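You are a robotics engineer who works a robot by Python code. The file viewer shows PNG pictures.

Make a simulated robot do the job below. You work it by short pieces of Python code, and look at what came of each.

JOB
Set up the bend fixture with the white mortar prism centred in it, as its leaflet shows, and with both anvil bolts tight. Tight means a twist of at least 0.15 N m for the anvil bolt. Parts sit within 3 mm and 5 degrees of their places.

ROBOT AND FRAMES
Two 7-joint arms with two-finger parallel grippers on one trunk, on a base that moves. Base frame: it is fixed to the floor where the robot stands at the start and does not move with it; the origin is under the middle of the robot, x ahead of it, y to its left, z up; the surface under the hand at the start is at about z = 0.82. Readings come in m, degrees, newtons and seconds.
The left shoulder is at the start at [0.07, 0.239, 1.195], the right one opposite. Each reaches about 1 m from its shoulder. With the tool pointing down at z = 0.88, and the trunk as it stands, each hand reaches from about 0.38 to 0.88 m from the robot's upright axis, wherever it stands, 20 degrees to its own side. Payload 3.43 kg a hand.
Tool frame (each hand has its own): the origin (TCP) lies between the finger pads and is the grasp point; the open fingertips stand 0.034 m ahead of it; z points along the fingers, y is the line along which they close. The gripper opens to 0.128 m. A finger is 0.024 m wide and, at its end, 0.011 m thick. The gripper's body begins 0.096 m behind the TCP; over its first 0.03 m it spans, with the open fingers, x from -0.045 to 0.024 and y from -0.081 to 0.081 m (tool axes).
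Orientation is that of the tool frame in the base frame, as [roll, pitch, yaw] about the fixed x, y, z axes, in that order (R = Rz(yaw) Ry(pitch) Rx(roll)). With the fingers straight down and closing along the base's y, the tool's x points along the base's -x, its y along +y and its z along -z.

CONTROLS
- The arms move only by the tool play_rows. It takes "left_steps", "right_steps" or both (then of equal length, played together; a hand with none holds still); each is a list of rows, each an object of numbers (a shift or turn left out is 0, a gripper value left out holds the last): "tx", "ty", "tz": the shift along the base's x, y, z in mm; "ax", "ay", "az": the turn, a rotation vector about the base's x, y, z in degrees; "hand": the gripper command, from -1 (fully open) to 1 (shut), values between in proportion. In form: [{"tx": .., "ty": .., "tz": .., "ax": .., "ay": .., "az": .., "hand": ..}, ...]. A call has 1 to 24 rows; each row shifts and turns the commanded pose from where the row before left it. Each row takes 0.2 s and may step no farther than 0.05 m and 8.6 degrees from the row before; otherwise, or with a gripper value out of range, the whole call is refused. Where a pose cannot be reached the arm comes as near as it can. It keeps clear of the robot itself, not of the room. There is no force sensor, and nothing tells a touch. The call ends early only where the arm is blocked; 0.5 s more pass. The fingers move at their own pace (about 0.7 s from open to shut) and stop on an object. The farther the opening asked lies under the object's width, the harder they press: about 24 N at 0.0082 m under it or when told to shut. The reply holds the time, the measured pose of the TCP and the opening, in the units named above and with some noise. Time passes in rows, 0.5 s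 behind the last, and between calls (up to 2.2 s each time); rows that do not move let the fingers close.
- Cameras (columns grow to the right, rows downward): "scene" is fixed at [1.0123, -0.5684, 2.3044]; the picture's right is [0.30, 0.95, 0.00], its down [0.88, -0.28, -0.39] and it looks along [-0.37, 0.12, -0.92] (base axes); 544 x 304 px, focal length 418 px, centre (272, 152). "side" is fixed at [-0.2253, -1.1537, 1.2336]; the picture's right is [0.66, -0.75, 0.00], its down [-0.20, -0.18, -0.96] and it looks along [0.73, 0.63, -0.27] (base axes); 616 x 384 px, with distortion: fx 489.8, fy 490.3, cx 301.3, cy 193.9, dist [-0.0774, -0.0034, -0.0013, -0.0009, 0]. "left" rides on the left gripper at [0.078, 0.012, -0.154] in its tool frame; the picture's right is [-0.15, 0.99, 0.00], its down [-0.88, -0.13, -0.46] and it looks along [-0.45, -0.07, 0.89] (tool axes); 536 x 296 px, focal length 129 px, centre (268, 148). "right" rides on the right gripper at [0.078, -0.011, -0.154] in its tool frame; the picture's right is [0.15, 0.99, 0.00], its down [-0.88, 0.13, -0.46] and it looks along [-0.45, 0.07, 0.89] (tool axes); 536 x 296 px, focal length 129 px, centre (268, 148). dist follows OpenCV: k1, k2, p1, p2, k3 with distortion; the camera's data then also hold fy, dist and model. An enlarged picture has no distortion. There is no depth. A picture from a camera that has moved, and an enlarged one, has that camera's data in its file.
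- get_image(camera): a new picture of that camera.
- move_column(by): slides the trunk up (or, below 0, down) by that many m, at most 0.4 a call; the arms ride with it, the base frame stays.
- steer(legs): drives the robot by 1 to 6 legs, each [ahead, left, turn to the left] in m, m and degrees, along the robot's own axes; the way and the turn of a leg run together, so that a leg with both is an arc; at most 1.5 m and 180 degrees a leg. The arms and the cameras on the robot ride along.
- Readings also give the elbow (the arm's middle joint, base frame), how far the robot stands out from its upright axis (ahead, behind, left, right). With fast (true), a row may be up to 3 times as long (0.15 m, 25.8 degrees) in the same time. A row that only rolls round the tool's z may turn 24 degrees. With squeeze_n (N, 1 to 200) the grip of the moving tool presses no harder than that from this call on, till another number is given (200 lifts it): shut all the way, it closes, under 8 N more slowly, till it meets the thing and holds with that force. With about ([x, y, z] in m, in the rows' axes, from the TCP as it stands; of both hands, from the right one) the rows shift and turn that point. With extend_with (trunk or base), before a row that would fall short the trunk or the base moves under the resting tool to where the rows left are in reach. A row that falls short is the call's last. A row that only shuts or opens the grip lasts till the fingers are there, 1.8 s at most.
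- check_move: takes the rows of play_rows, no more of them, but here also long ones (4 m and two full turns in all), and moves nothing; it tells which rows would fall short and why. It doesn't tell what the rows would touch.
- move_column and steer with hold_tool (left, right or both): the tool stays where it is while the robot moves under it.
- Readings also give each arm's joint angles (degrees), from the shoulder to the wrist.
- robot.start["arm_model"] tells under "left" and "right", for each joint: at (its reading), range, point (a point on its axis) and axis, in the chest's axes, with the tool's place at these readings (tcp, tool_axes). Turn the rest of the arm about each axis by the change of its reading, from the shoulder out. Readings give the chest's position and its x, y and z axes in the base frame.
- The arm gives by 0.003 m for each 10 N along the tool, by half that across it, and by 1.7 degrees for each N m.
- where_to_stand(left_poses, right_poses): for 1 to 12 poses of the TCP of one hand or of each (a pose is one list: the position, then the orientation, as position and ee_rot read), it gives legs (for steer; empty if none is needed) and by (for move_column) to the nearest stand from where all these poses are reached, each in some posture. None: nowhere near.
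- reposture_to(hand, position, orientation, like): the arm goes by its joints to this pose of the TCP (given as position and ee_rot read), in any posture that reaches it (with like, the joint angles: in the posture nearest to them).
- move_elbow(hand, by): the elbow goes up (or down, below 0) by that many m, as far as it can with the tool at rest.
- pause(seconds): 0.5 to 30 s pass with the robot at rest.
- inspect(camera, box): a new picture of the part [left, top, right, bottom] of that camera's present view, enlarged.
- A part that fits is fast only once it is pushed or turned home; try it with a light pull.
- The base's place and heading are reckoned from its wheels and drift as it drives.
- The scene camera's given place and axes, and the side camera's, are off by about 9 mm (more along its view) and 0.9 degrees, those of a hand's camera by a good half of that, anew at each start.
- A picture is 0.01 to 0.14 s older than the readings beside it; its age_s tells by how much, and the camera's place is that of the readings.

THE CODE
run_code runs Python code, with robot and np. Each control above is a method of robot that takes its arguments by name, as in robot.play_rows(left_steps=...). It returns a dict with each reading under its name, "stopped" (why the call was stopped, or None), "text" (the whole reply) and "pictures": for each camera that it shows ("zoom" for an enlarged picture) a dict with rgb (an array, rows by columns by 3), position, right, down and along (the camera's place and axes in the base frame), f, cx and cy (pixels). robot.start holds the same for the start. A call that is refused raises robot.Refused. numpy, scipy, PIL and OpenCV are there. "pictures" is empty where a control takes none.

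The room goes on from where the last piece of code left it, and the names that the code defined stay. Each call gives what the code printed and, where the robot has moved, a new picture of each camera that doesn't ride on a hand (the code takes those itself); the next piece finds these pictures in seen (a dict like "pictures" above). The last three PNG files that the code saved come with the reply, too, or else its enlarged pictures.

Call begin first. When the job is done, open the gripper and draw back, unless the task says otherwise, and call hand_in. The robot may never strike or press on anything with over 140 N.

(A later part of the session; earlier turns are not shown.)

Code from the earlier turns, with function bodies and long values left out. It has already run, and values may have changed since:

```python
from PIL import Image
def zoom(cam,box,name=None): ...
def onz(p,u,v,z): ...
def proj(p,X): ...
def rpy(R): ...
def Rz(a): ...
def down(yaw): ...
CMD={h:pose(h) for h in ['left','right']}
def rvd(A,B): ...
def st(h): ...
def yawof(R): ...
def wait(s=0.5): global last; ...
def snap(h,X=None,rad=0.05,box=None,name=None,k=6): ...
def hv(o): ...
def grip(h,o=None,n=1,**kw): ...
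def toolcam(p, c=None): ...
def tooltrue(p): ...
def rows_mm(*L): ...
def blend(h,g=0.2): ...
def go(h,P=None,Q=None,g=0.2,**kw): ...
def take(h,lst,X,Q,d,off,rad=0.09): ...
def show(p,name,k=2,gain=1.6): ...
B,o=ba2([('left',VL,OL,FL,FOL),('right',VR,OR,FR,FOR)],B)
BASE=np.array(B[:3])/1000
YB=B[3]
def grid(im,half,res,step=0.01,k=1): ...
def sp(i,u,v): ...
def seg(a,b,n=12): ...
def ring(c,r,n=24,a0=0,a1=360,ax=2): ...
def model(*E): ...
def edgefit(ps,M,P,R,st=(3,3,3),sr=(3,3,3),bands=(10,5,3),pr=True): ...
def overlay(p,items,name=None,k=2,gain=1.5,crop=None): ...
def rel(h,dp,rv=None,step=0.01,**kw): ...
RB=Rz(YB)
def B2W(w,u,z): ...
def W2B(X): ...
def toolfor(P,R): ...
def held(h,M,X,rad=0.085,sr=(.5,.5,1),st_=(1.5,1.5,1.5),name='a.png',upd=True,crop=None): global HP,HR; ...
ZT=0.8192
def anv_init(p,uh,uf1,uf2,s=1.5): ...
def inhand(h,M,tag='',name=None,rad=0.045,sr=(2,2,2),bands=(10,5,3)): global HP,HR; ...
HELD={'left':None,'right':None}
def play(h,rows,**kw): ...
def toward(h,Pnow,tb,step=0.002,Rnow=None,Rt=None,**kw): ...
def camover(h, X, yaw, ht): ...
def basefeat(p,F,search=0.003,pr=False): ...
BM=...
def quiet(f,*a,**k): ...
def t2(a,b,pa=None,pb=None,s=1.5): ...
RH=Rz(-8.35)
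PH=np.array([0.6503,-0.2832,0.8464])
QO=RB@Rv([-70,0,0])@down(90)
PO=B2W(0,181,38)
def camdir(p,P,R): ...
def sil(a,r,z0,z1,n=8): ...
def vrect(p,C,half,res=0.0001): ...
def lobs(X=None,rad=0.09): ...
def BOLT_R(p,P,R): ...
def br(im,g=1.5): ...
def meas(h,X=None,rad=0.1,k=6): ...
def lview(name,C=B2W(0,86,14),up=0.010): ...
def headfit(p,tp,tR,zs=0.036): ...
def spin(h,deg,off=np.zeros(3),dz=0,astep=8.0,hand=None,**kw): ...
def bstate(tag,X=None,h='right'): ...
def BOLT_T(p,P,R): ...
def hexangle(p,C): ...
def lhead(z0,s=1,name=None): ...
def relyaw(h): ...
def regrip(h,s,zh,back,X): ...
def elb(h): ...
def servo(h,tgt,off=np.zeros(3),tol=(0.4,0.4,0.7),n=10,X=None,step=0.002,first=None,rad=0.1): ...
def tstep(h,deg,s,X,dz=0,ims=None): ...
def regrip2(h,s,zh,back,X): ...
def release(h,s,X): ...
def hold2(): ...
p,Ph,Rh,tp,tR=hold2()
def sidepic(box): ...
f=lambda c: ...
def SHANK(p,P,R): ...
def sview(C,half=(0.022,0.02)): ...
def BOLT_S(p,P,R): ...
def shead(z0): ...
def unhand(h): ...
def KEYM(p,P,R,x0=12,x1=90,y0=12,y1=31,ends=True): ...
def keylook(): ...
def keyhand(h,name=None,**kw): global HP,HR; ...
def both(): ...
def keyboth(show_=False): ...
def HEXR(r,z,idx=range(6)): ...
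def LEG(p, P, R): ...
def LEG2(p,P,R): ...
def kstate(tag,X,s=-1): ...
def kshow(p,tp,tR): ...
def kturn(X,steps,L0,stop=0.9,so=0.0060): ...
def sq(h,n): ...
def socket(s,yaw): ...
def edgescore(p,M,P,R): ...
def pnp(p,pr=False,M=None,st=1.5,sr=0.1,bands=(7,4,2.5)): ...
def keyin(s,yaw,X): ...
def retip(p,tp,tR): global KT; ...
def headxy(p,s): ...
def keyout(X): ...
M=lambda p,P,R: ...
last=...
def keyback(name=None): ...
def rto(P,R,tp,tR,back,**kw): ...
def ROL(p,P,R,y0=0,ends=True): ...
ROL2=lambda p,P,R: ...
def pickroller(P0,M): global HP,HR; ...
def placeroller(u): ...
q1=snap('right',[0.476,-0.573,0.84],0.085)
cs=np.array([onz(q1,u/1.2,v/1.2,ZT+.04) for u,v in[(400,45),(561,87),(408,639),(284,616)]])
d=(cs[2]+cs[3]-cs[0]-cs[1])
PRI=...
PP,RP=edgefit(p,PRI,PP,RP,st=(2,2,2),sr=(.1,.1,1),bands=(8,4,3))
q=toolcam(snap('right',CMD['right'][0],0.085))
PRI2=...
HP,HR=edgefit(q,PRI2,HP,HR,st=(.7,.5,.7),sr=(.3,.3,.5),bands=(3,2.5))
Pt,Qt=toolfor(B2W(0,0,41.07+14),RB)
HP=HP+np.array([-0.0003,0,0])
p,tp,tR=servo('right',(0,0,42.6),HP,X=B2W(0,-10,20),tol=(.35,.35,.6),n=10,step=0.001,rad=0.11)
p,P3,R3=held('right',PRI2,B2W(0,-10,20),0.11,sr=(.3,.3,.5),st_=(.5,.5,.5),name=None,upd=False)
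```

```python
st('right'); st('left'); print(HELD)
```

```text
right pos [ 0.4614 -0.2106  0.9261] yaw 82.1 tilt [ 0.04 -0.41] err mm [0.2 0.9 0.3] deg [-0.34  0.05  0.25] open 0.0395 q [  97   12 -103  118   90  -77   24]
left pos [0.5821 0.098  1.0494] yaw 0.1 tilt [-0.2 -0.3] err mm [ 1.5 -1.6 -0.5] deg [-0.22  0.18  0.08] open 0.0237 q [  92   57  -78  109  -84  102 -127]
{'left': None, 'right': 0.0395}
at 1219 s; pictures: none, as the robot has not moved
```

```python
HELD['right']=None
grip('right',0.046,3); grip('right',0.060,3)
rel('right',[0,0,0.065],step=0.008); wait(0.5)
p=pnp(snap('right',B2W(0,0,50),0.12),True)
P,R=edgefit(p,PRI,B2W(0,0,41.07),Rz(B[3]),st=(2,2,.3),sr=(.3,.3,1.5),bands=(8,4,2.5))
print('prism',np.round(W2B(P),2),np.round(rvd(R,Rz(B[3])),2))
overlay(p,[(PRI,P,R)],'a.png',k=1.2,gain=1.0)
```

```text
right opening 0.0459
right opening 0.0598
right pos [ 0.4597 -0.2104  0.9894] yaw 82.1 tilt [ 0.44 -0.46] err mm [-1.5  1.1 -1.4] deg [-0.39 -0.35  0.25] open 0.0598 q [102  12 -97 119  97 -81  23]
pnp [ 0.19 -0.69  0.6 ] [ 0.05  0.03 -0.02] 2074
fit [ 0.1  -1.01  0.12  0.2  -0.05  0.21] n 72 inl 0.99 sd [0.18 0.11 0.19 0.15 0.27 0.05]
prism [ 0.25 -0.98 41.19] [ 0.2  -0.05  0.21]
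at 1224 s; pictures: scene, side, a.png
```

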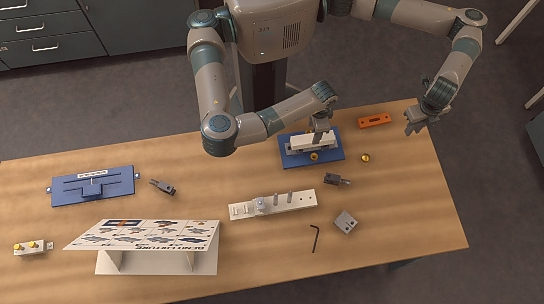

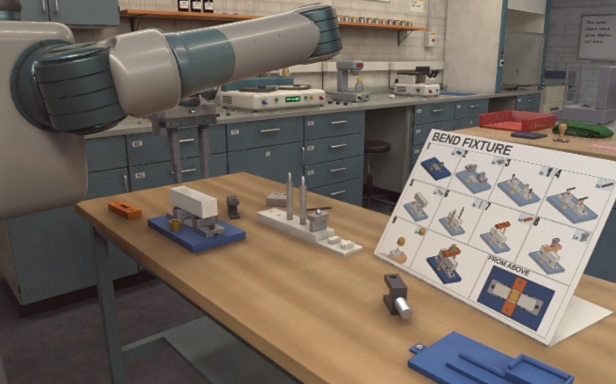

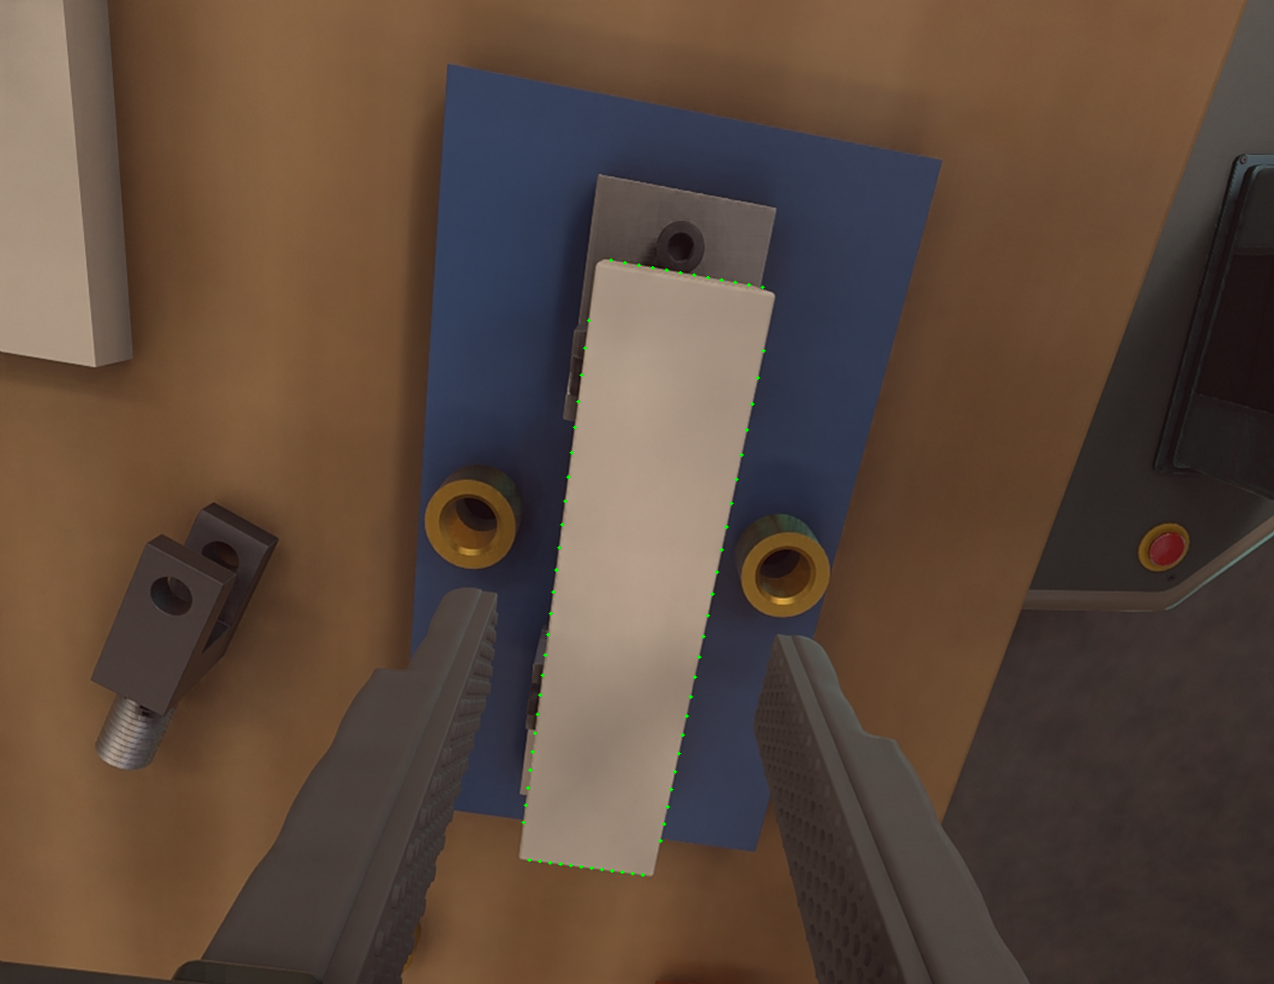

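```python
z=zoom('side',[375,180,545,330],'a.png')
z=zoom('side',[250,160,370,260],'b.png')
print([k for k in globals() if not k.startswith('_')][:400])
```

```text
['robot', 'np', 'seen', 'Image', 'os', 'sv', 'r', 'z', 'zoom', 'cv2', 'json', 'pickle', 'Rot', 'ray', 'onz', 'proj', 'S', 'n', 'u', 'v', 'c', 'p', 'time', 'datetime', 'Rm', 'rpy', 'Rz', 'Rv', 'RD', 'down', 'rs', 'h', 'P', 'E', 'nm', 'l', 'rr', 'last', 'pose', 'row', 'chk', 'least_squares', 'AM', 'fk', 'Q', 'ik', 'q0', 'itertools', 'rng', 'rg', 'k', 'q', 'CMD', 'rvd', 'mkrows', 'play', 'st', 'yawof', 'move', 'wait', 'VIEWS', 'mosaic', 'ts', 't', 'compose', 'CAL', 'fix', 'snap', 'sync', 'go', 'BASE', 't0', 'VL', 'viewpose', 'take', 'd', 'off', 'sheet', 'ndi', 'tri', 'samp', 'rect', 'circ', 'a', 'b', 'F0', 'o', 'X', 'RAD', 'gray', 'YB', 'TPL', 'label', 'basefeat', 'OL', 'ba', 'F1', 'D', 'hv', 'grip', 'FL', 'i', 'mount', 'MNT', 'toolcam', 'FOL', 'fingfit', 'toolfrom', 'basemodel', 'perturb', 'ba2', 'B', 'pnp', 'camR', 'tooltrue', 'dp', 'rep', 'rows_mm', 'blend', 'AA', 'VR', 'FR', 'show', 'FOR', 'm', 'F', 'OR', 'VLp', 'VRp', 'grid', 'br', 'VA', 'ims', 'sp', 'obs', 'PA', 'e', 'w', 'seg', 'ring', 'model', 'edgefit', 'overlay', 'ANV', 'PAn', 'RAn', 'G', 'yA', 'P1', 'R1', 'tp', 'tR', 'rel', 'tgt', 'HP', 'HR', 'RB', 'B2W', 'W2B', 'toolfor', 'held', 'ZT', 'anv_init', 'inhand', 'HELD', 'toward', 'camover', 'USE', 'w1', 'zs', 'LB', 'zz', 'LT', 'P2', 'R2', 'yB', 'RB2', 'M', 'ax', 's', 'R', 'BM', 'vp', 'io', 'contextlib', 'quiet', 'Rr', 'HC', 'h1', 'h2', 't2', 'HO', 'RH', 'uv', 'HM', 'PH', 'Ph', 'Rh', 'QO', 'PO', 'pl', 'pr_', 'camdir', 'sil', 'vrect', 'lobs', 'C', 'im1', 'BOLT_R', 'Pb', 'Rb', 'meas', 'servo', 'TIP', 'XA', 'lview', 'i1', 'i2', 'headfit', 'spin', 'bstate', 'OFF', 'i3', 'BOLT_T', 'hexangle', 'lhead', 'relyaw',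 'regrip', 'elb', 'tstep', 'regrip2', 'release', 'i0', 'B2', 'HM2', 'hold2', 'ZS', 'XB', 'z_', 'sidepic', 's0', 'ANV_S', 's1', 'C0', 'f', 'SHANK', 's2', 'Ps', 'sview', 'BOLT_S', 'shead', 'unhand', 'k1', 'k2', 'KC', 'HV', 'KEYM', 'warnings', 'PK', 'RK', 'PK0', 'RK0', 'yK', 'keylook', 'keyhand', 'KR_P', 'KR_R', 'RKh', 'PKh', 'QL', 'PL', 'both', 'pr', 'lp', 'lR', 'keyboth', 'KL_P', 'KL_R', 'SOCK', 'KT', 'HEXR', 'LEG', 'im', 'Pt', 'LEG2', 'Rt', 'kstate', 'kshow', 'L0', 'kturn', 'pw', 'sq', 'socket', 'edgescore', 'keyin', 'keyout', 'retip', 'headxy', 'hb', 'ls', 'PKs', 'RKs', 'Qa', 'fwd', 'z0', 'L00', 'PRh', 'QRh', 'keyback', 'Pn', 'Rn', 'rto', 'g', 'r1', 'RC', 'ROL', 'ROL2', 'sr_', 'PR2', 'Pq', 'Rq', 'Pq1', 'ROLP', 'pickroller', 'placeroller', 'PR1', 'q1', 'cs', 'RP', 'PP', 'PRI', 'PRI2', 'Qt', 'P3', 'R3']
at 1224 s; pictures: a.png, b.png
```

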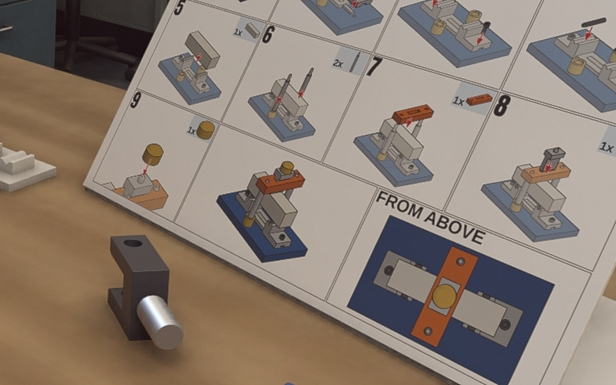

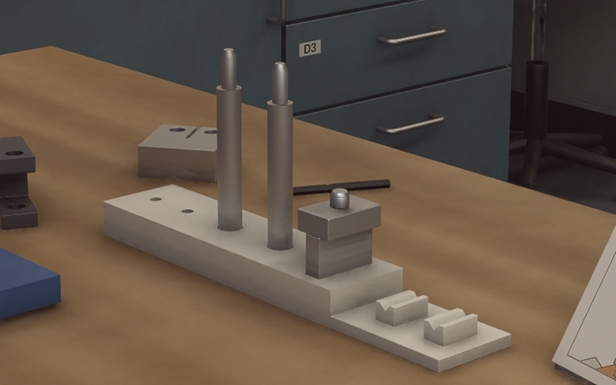

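```python
print(PO,rpy(QO), PH, Ph)
```

```text
[ 0.486  -0.03    0.8796] [-180.      -70.      -98.3773] [ 0.6503 -0.2832  0.8464] [ 0.6463 -0.3165  0.8448]
at 1224 s; pictures: none, as the robot has not moved
```

```python
go('right',[0.4597,-0.2104,1.03],step=0.015,verbose=False)
go('right',[0.640,-0.362,1.03],down(81.65),hand=hv(0.04),step=0.025); wait(0.5); elb('right')
pa=snap('right',[0.637,-0.39,0.89],0.09)
sa=sidepic([265,165,345,250])
show(pa,'a.png',1.5); show(sa,'b.png',1.5)
print(pa['rgb'].shape, sa['rgb'].shape)
```

```text
right pos [ 0.6403 -0.3622  1.0304] yaw 81.8 tilt [0.01 0.1 ] err mm [ 0.3 -0.2  0.4] deg [ 0.1  -0.01  0.15] open 0.04 q [102  29 -97  97 100 -88 -15]
elbow [0.474, -0.6598, 1.2762] chest z 1.1927
(563, 634, 3) (385, 616, 3)
at 1229 s; pictures: scene, side, a.png, b.png
```

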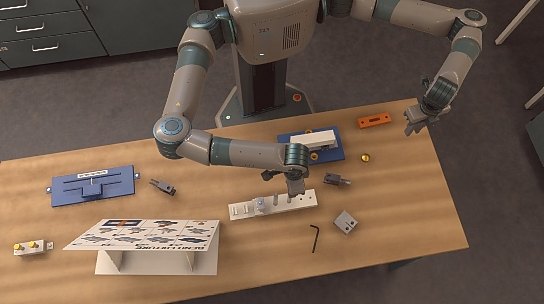

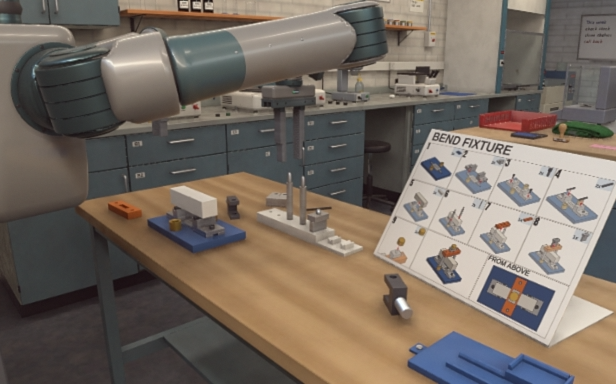

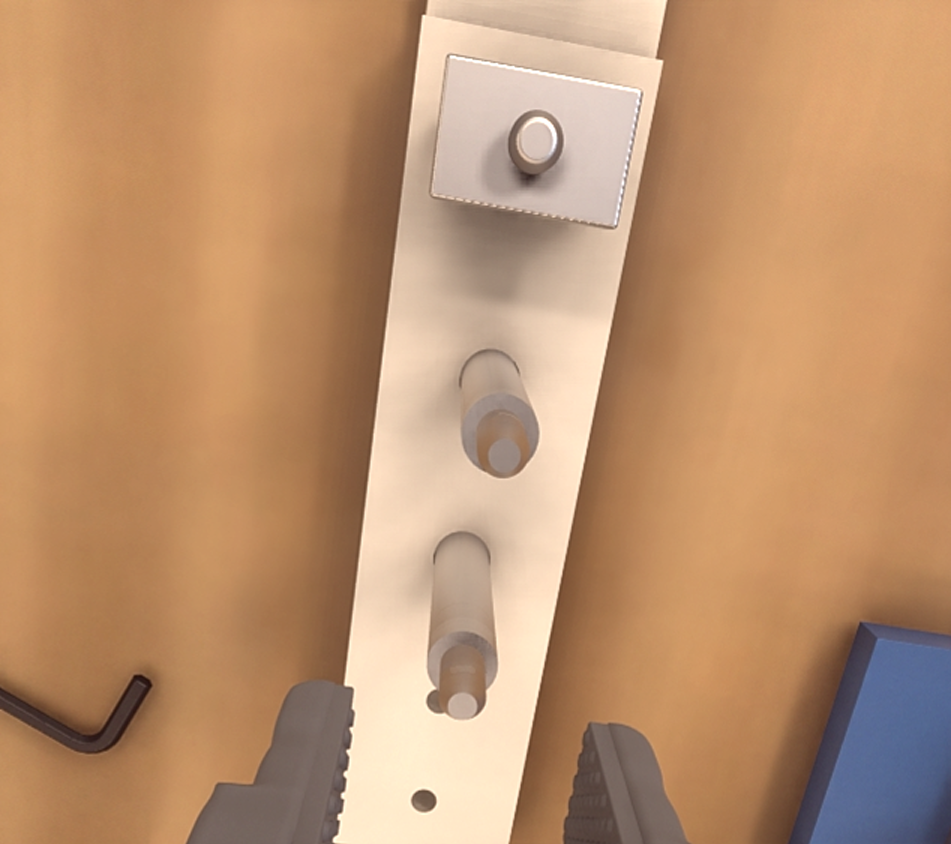

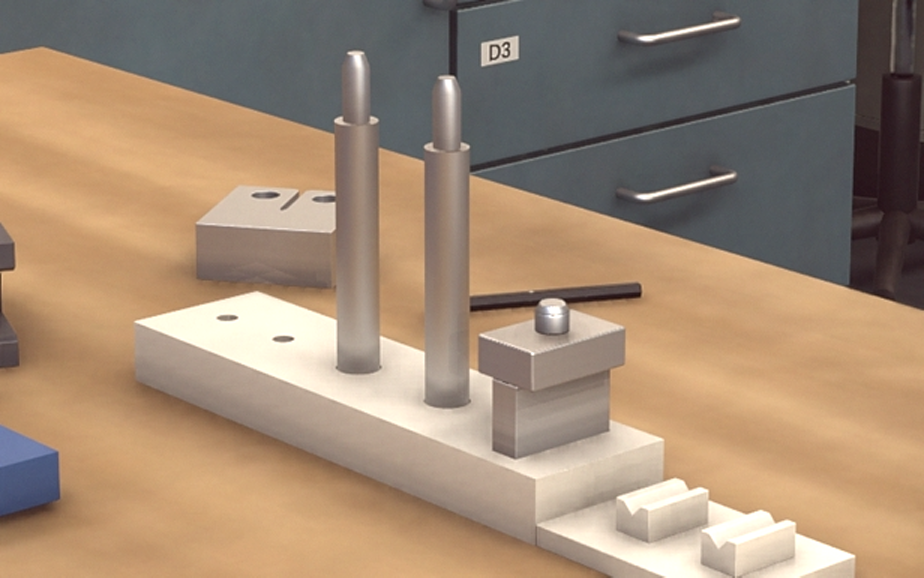

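```python
for n_,a_,b_ in [('top1',(462,706),(357,53)),('sh1',(462,661),(357,120)),('ft1',(462,558),(358,367)),('top2',(503,457),(447,77)),('sh2',(500,428),(447,147)),('ft2',(489,378),(447,401)),('pin',(536,139),(552,302)),
   ('hd a',(430,196),(479,337)),('hd b',(618,228),(479,337)),('hd c',(643,90),(533,357)),('hd d',(448,54),(625,327))]:
    print(n_,*t2(a_,b_,pa,sa))
def POST(p,P,R,z0=-88,z1=-3,top=True):
    a=camdir(p,P,R); E=[sil(a,8,z0,z1,10),ring([0,0,0],8,14,a-100,a+100)]
    if top: E+=[ring([0,0,26],3,10)]
    return model(*E)
it=[]
PS=[]
for X in ([0.640,-0.362,0.936],[0.633,-0.411,0.936]):
    P,R=edgefit([pa,sa],POST,np.array(X),RH,st=(2,2,2),sr=(.5,.5,.01),bands=(8,4,2.5)); print(P,np.degrees(R[:2,2])); it.append((POST,P,R)); PS.append((P,R))
overlay(pa,it,'a.png',k=3,crop=80); overlay(sa,it,'b.png',k=3,crop=80)
```

```text
top1 [ 0.6395 -0.3623  0.9637] [array([-2.1, -3. ]), array([-2. , -0.6])]
sh1 [ 0.6391 -0.3629  0.9387] [array([-1.1, -1.5]), array([-1.1, -0.3])]
ft1 [ 0.639  -0.3622  0.8442] [array([-0.8, -1.1]), array([-1. , -0.2])]
top2 [ 0.6322 -0.4114  0.9636] [array([-2. , -2.8]), array([-1.8, -0.3])]
sh2 [ 0.6317 -0.4125  0.9385] [array([-0.8, -1.1]), array([-0.7, -0.1])]
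ft2 [ 0.6318 -0.412   0.844 ] [array([-0.5, -0.7]), array([-0.6, -0.1])]
pin [ 0.6239 -0.4662  0.8942] [array([-1. , -1.4]), array([-1.,  0.])]
hd a [ 0.6369 -0.4434  0.874 ] [array([28.1, 37.3]), array([29.4, -1. ])]
hd b [ 0.6039 -0.4496  0.8832] [array([-1.7, -2.6]), array([-2. , -0.2])]
hd c [ 0.6001 -0.4768  0.8827] [array([-1.5, -2.4]), array([-1.7, -0. ])]
hd d [ 0.6432 -0.4828  0.8838] [array([-1.3, -1.9]), array([-1.3,  0.1])]
fit [-1.14 -0.16  2.69 -0.96  0.02  0.  ] n 88 inl 0.70 sd [0.06 0.09 0.13 0.14 0.08 0.01]
[ 0.6389 -0.3622  0.9387] [0.023  0.9616]
fit [-1.37 -0.48  2.47 -0.87 -0.07  0.  ] n 87 inl 0.72 sd [0.05 0.07 0.13 0.11 0.08 0.01]
[ 0.6316 -0.4115  0.9385] [-0.0694  0.8734]
at 1229 s; pictures: a.png, b.png
```

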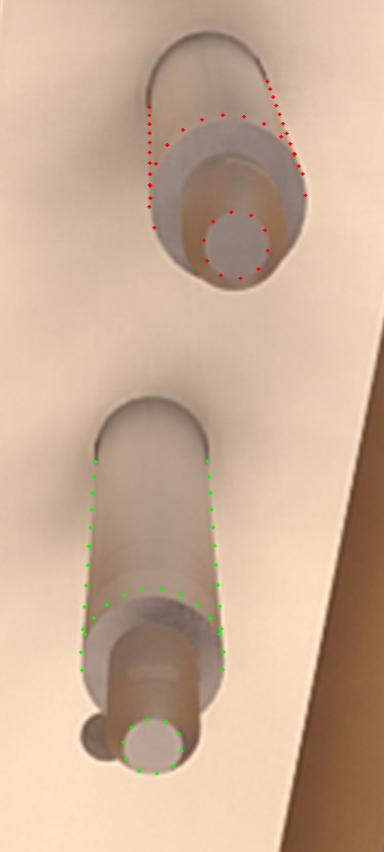

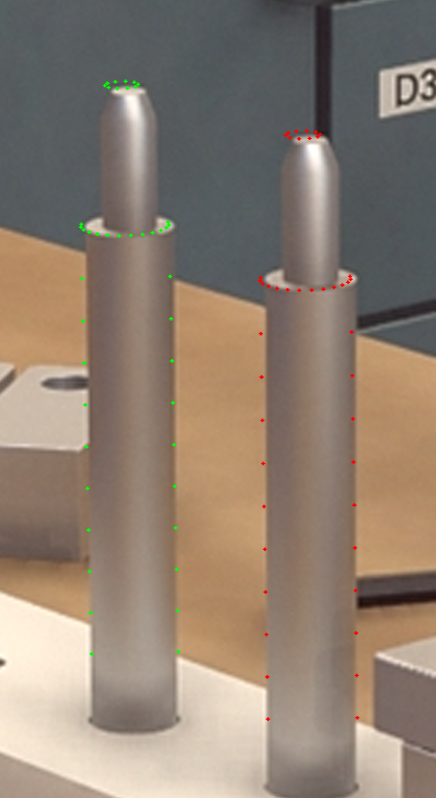

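```python
def POST(p,P,R,z0=-88,z1=-3,top=True,foot=None,r=7.9):
    a=camdir(p,P,R); E=[sil(a,r,z0,z1,10),ring([0,0,0],r,14,a-100,a+100)]
    if top: E+=[ring([0,0,25],3,12)]
    if foot is not None: E+=[ring([0,0,foot],r+0.3,10,a-80,a+80)]
    return model(*E)
PF=lambda p,P,R:POST(p,P,R,foot=-94.3)
X1=np.array([0.639,-0.3625,0.9385])
go('right',X1+[0,0,0.05],step=0.012,verbose=False); go('right',X1+[0,0,-0.005],step=0.008); wait(0.5)
p=snap('right',X1+[0,0,-0.03],0.05); tp,tR=tooltrue(p)
P,R=edgefit(p,PF,X1,RH,st=(2,2,2),sr=(.15,.15,.01),bands=(10,5,3)); print(P,tR.T@(P-tp)*1000,np.degrees((tR.T@R)[:2,2]))
overlay(p,[(PF,P,R)],'a.png',k=2)
show(sidepic([265,130,345,230]),'b.png',1.5)
```

```text
right pos [ 0.6374 -0.363   0.9347] yaw 81.8 tilt [ 0.2  -0.03] err mm [-1.6 -0.5  1.2] deg [-0.04 -0.18  0.1 ] open 0.04 q [  96   29 -102   98   94  -81  -13]
fit [ 0.73  0.59  1.19  0.09  0.03 -0.  ] n 56 inl 0.91 sd [0.04 0.27 0.49 0.09 0.05 0.01]
[ 0.6397 -0.3619  0.9397] [-0.7834 -2.7291 -5.0575] [ 0.1963 -0.125 ]
at 1233 s; pictures: scene, side, a.png, b.png
```

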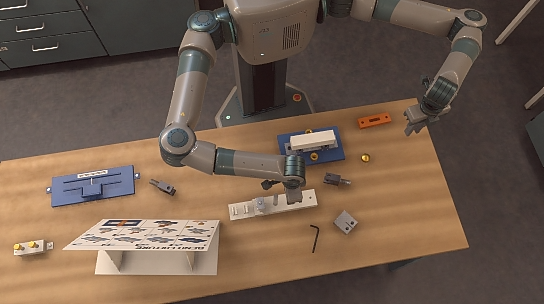

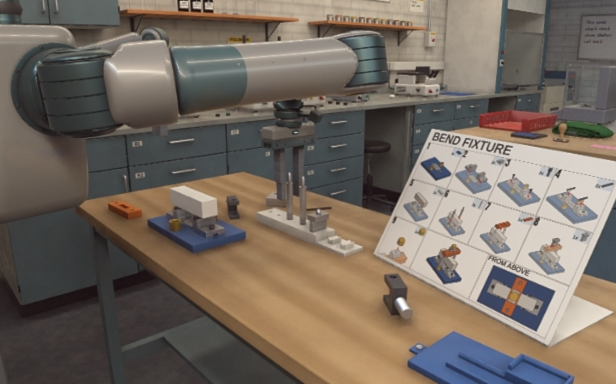

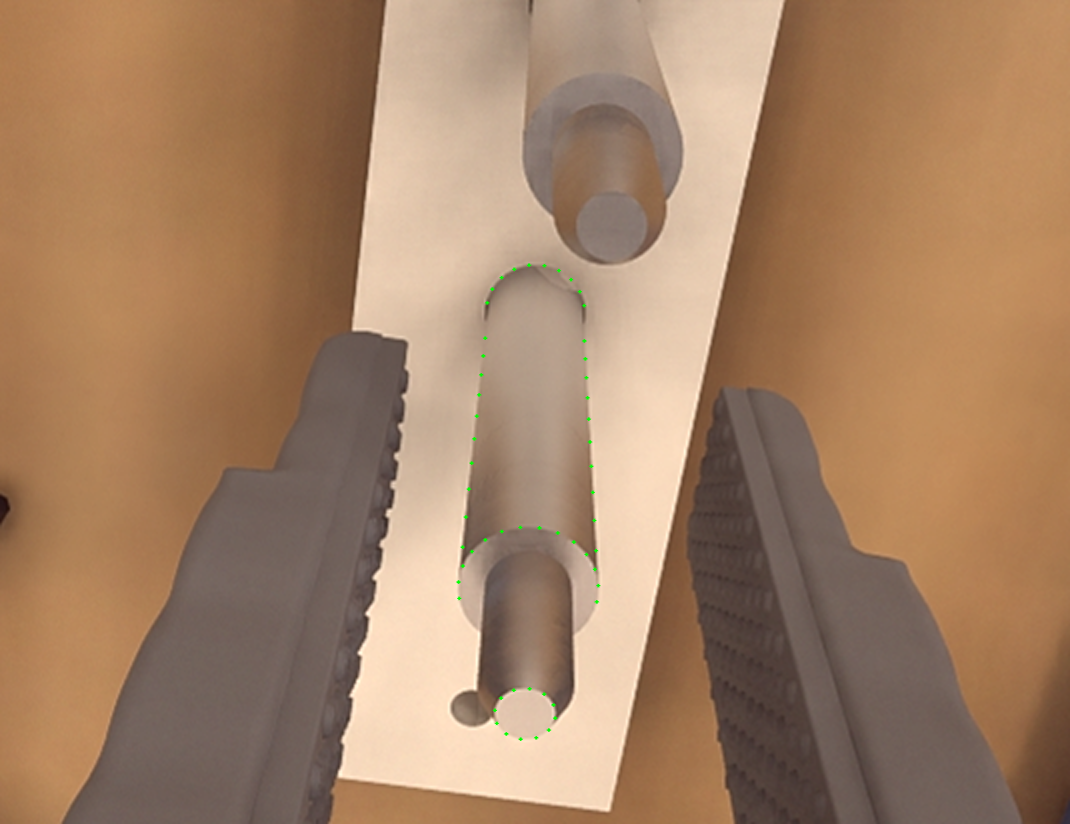

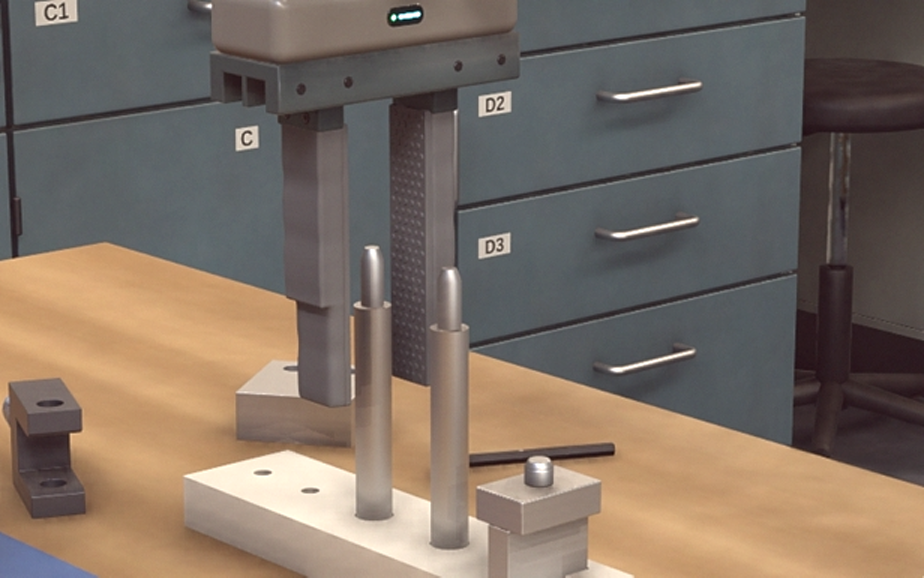

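```python
def centre_post(X):
    for k in range(7):
        p=snap('right',X+[0,0,-0.03],0.05); tp,tR=tooltrue(p)
        P,R=edgefit(p,PF,X,RH,st=(2,2,1.5),sr=(.15,.15,.01),bands=(10,5,3),pr=False); g=tR.T@(P-tp); print('post in tool',g*1000,np.degrees((tR.T@R)[:2,2]))
        if abs(g[1])<0.0005 and abs(g[0])<0.001: break
        e=P-tp; e[2]=0
        rel('right',e if np.linalg.norm(e)>0.0015 else e*0.7,step=0.0008,verbose=False); wait(0.5); X=P
    return p,P,R,tp,tR
elb('right')
p,P,R,tp,tR=centre_post(P)
HP,HR=tR.T@(P-tp),tR.T@R
grip('right',0.026,2); sq('right',6); wait(0.5); sq('right',200); HELD['right']=last['right_opening']; st('right')
PH_=lambda p,P,R:POST(p,P,R,z0=-80)
p=inhand('right',PH_,'gripped','a.png',rad=0.05,sr=(.3,.3,.01),bands=(6,3))
```

```text
elbow [0.4829, -0.66, 1.2264] chest z 1.1925
post in tool [-0.6478 -2.7431 -5.2414] [ 0.2001 -0.1369]
post in tool [ 0.0024  0.1904 -5.7734] [ 0.1895 -0.109 ]
right opening 0.0258
squeeze 6 opening 0.0159
squeeze 200 opening 0.0153
right pos [ 0.6419 -0.3636  0.9337] yaw 81.7 tilt [0.03 0.2 ] err mm [ 0.4 -1.3 -0. ] deg [ 0.19  0.03 -0.02] open 0.0153 q [  96   29 -101   98   94  -80  -14]
Traceback (most recent call last):
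  File "code127", line 15, in <module>
    p=inhand('right',PH_,'gripped','a.png',rad=0.05,sr=(.3,.3,.01),bands=(6,3))
  File "code33", line 15, in inhand
    p=snap(h,CMD[h][0]+CMD[h][1]@(HP+HR@M[0].mean(0)),rad); q=toolcam(p)
                                        ~^^^
TypeError: 'function' object is not subscriptable
at 1238 s; pictures: scene, side, 6098_zoom.png, 6102_zoom.png, 6103_zoom.png
```

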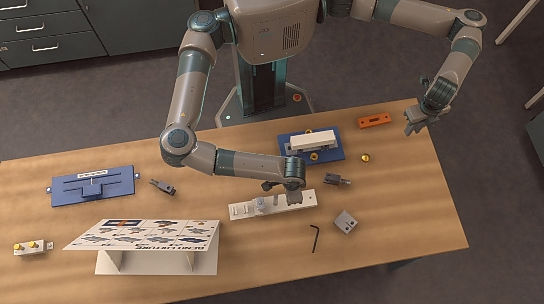

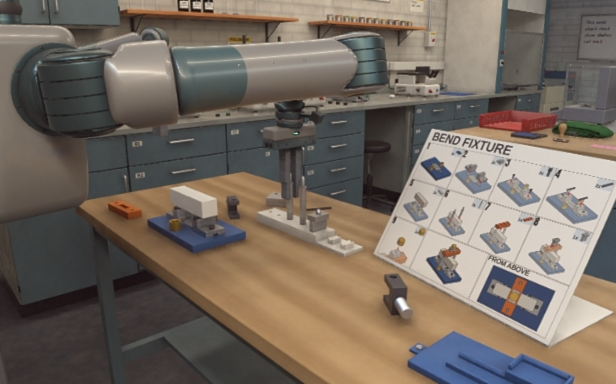

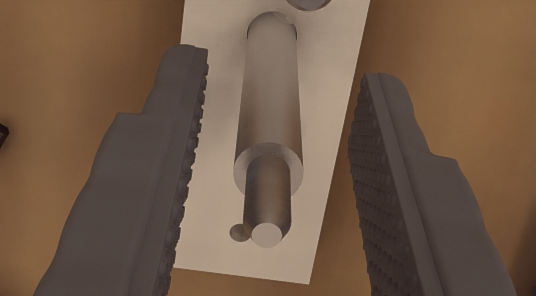

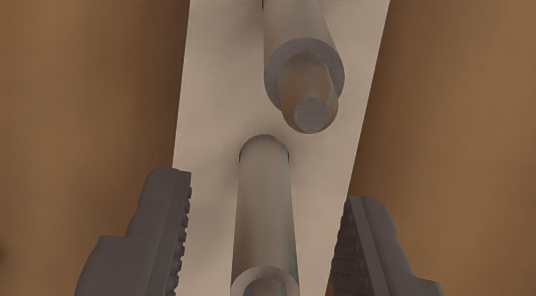

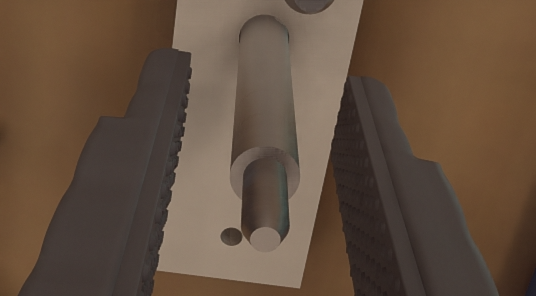

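```python
def posthand(tag='',name=None,M=None,sr=(.5,.5,.01)):
    global HP,HR
    M=M or PH_
    p=snap('right',CMD['right'][0]+[0,0,-0.03],0.05); q=toolcam(p)
    HP,HR=edgefit(q,M,HP,HR,st=(1,1,1),sr=sr,pr=False,bands=(6,4,2.5))
    print(tag,'in tool',np.round(HP*1000,2),'tilt',np.round(np.degrees(HR[:2,2]),2),'open',last['right_opening'])
    if name: overlay(q,[(M,HP,HR)],name)
    return p
posthand('gripped')
s0=sidepic([255,160,365,260])
rel('right',[0,0,0.010],step=0.002); wait(0.5)
posthand('10up','a.png')
s1=sidepic([255,160,365,260])
Image.fromarray(np.vstack([br(s0['rgb'],1.3),br(s1['rgb'],1.3)])).save('b.png')
```

```text
gripped in tool [-0.53 -0.1  -5.43] tilt [ 0.2  -0.25] open 0.0153
right pos [ 0.6407 -0.3615  0.9436] yaw 81.8 tilt [-0.06 -0.4 ] err mm [-0.8  0.8 -0.1] deg [-0.4   0.11  0.08] open 0.0153 q [  96   28 -101   97   94  -82  -14]
10up in tool [-0.68 -0.06 -5.16] tilt [ 0.14 -0.22] open 0.0153
at 1239 s; pictures: scene, side, a.png, b.png
```

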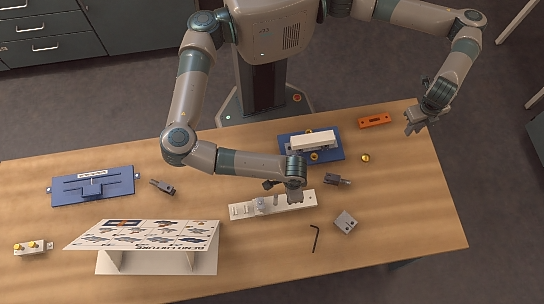

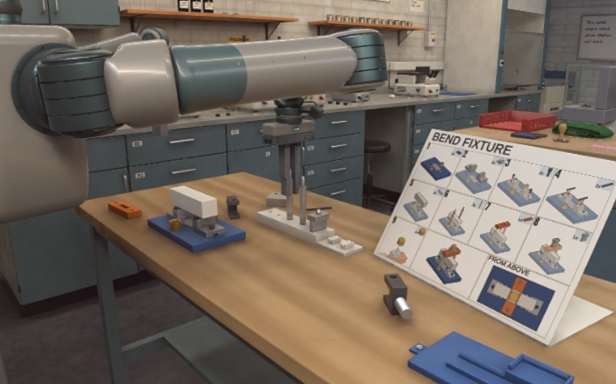

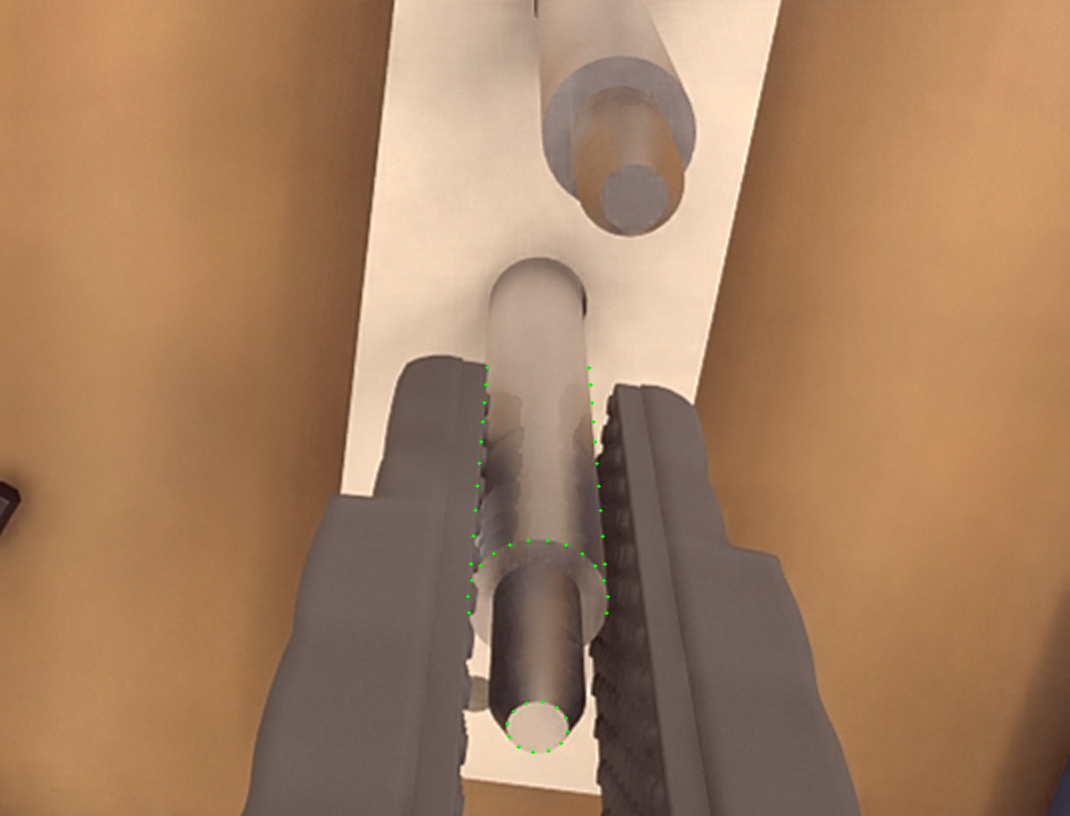

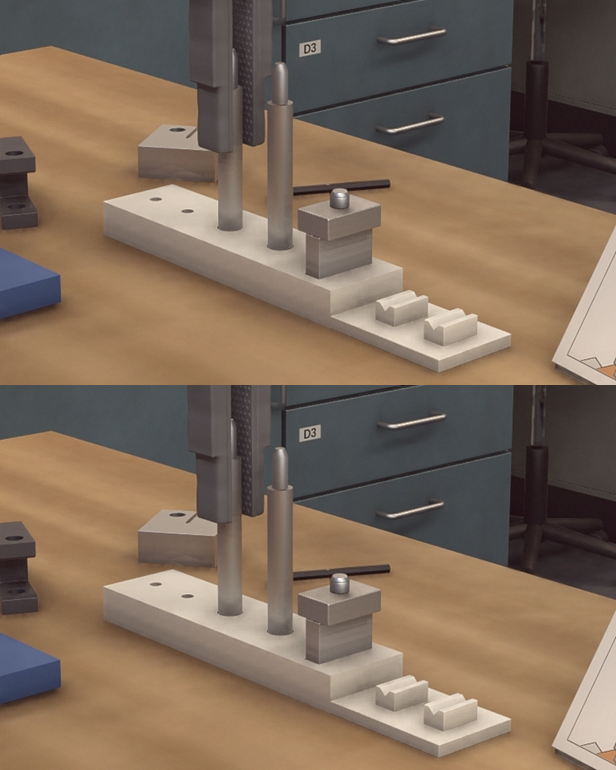

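```python
rel('right',[0,0,0.016],step=0.002,verbose=False); rel('right',[0,0,0.02],step=0.005); wait(0.5)
p=posthand('out','a.png')
s1=sidepic([262,140,332,225]); show(s1,'b.png',1.5)
```

```text
right pos [ 0.6421 -0.3609  0.9793] yaw 81.8 tilt [-0.01 -0.1 ] err mm [ 0.6  1.4 -0.4] deg [-0.1   0.07  0.08] open 0.0153 q [ 99  29 -99  97  97 -84 -14]
out in tool [-0.81 -0.01 -4.92] tilt [ 0.05 -0.24] open 0.0153
at 1243 s; pictures: scene, side, a.png, b.png
```

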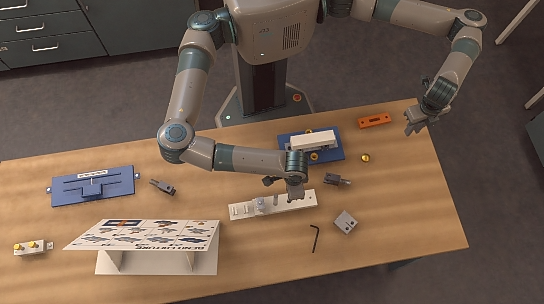

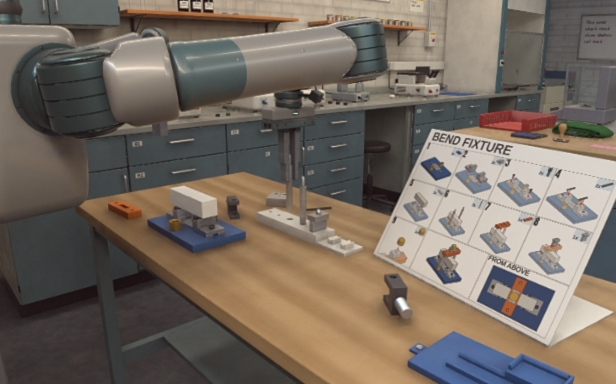

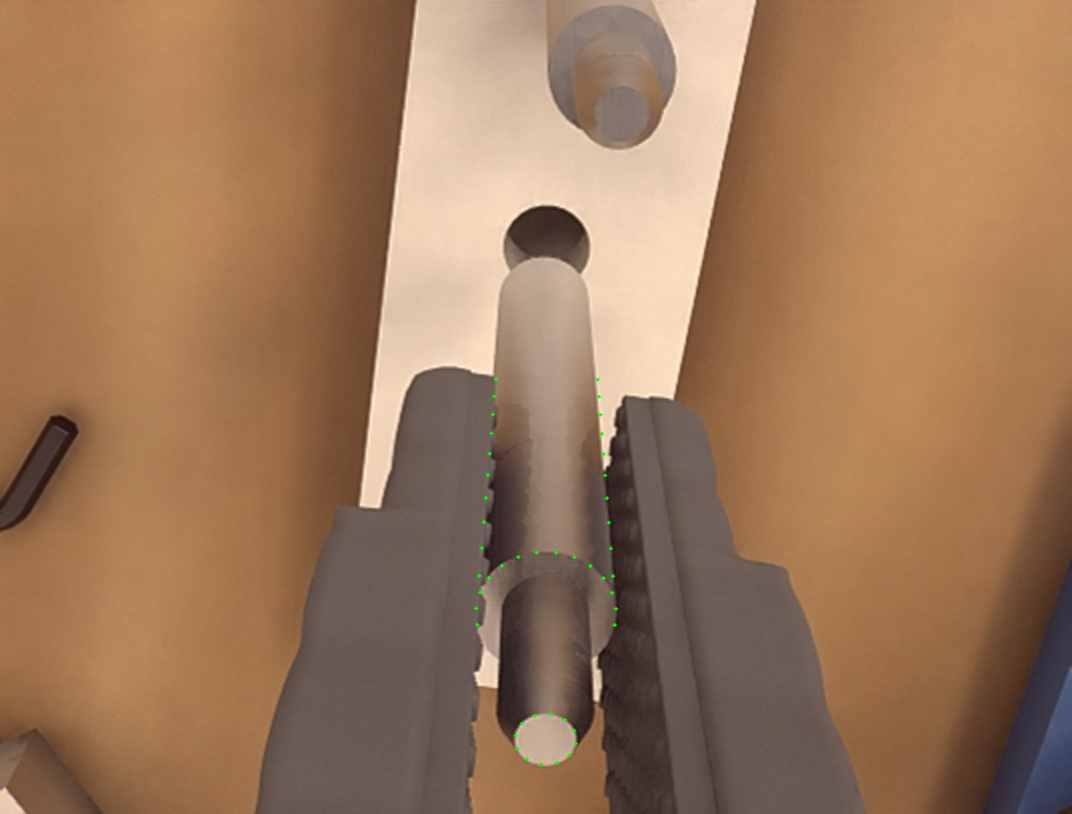

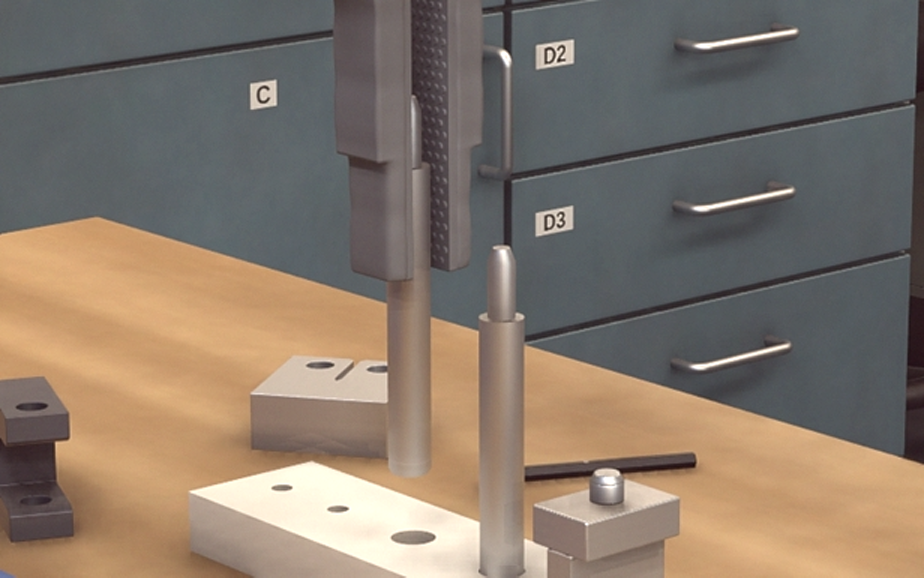

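```python
tp,tR=tooltrue(p); Pp=tp+tR@HP; print(Pp)
for L in (0,-0.105,-0.110,-0.115,-0.12): print(L,(proj(s1,Pp+[0,0,L])+.5)*1.5-.5)
im=vrect(s1,Pp+[0,0,-0.055],(0.02,0.075),0.00016); Image.fromarray(grid(br(im,1.5),(0.02,0.075),0.00016,0.005)).save('b.png')
rel('right',[0,0,0.02],step=0.008,verbose=False)
go('right',[0.62,-0.33,1.0],step=0.008,g=0.1,verbose=False)
go('right',[0.58,-0.30,1.065],step=0.012,g=0.1,verbose=False)
Q=down(YB+90)
go('right',B2W(-50,0,223),Q,step=0.015,g=0.1); wait(0.5); elb('right')
p=posthand('over','a.png')
```

```text
[ 0.6403 -0.3595  0.9849]
0 [403.7834 163.078 ]
-0.105 [407.0847 442.3748]
-0.11 [407.2381 455.3504]
-0.115 [407.3911 468.2973]
-0.12 [407.5438 481.2156]
right pos [ 0.4108 -0.2002  1.0654] yaw 81.8 tilt [-0.01 -0.1 ] err mm [0.6 1.6 0.8] deg [-0.1   0.01  0.18] open 0.0153 q [110  10 -91 122 108 -82  28]
elbow [0.4915, -0.5288, 1.3418] chest z 1.195
over in tool [-0.85 -0.04 -4.84] tilt [-0.01 -0.13] open 0.0153
at 1252 s; pictures: scene, side, b.png, a.png
```

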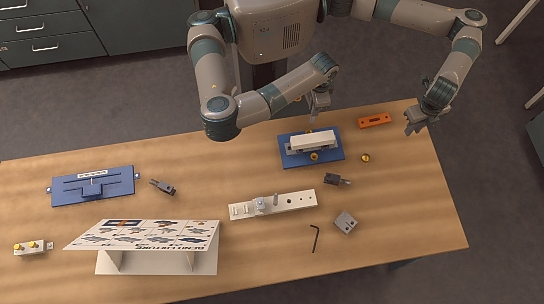

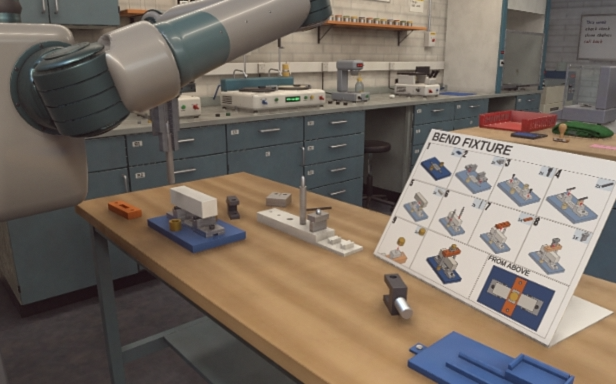

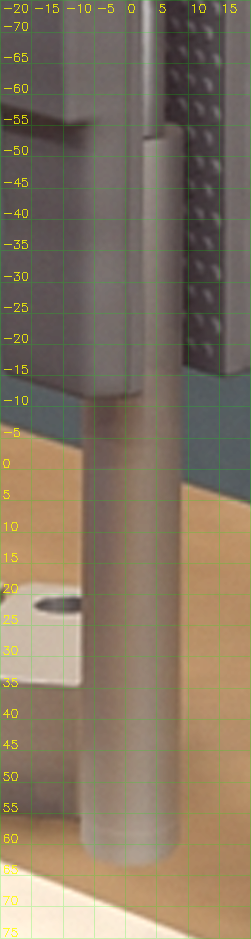

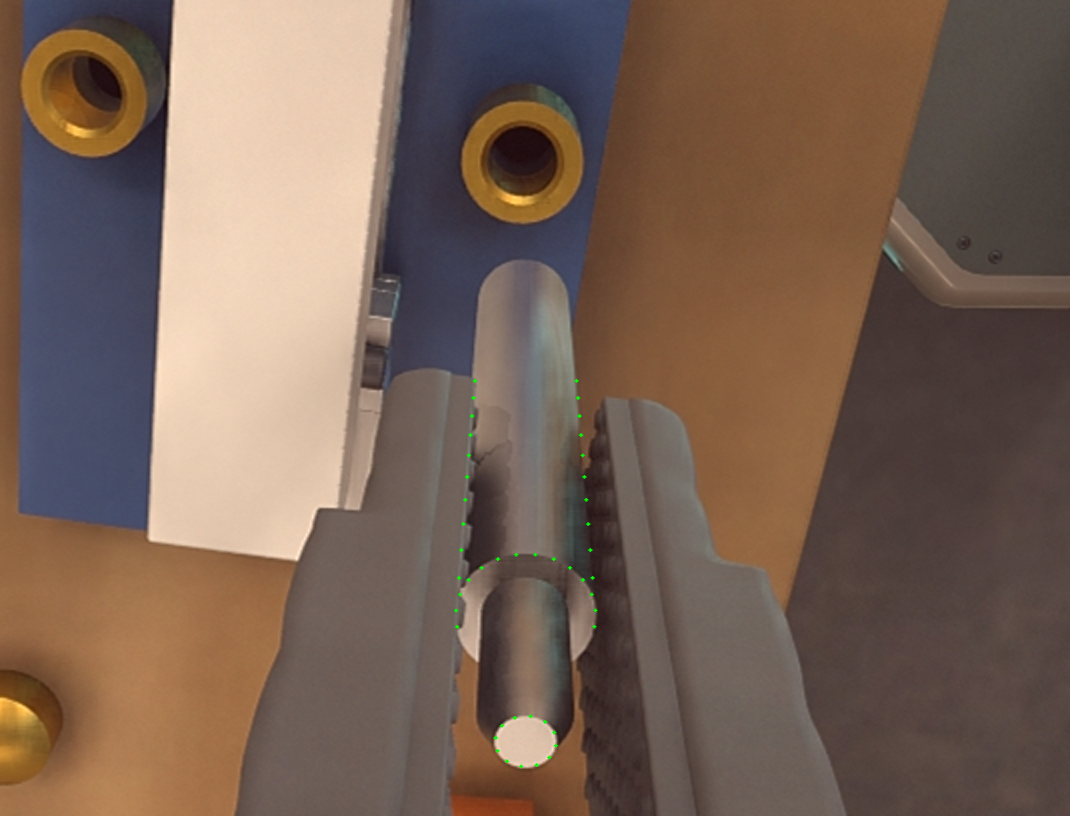

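```python
def PB_(p,P,R):
    a=camdir(p,P,R); return model(sil(a,7.9,-110,-70,8),ring([0,0,0],7.9,12,a-90,a+90),ring([0,0,25],3,12),ring([0,0,-113],7.9,10,a-70,a+70))
def PSIDE(p,P,R):
    a=camdir(p,P,R); return model(sil(a,7.9,-110,-45,14))
posthand('b',None,PB_)
tip=lambda:HP+HR@[0,0,-0.115]
go('right',B2W(-50,0,60)-Q@tip(),step=0.012,g=0.1,verbose=False); go('right',B2W(-50,0,29)-Q@tip(),step=0.005,g=0.1); wait(0.5)
def poststate(w,name=None,side=True):
    global HP,HR
    p,tp,tR=meas('right',B2W(w*0.3,0,30),0.11)
    P,R=edgefit(p,PB_,tp+tR@HP,tR@HR,st=(.5,.5,.5),sr=(.3,.3,.01),bands=(5,3),pr=False); HP,HR=tR.T@(P-tp),tR.T@R
    print('tip',W2B(P+R@[0,0,-0.115]),'shoulder',W2B(P),'in tool',HP*1000,'true-cmd',(tp-CMD['right'][0])*1000)
    if name: overlay(p,[(PB_,P,R)],name,k=1.5,crop=250)
    if side:
        s=pnp(sidepic([135,140,265,255]),st=1,sr=.05,bands=(4,2.5))
        P2,R2=edgefit(s,PSIDE,P,R,st=(1,1,.01),sr=(.4,.4,.01),bands=(4,2.5),pr=False); print(' side: tip',W2B(P2+R2@[0,0,-0.115]),'shoulder',W2B(P2))
        overlay(s,[(PSIDE,P2,R2)],'b.png',k=2.5,crop=120)
    return p,tp,tR
r_=poststate(-50,'a.png')
```

```text
b in tool [-0.36 -0.19 -5.76] tilt [0.22 0.  ] open 0.0153
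right pos [ 0.4118 -0.2019  0.9813] yaw 81.8 tilt [-0.01 -0.1 ] err mm [1.9 0.7 1.4] deg [-0.08  0.    0.14] open 0.0153 q [103   9 -98 125  97 -78  32]
tip [-49.7049   0.8117  29.4507] shoulder [-49.5232   0.5529 144.4502] in tool [-0.2666 -0.2047 -5.927 ] true-cmd [0.4169 0.9304 0.1463]
 side: tip [-49.9812   0.8956  29.4512] shoulder [-49.6425   0.574  144.4502]
at 1256 s; pictures: scene, side, a.png, b.png
```

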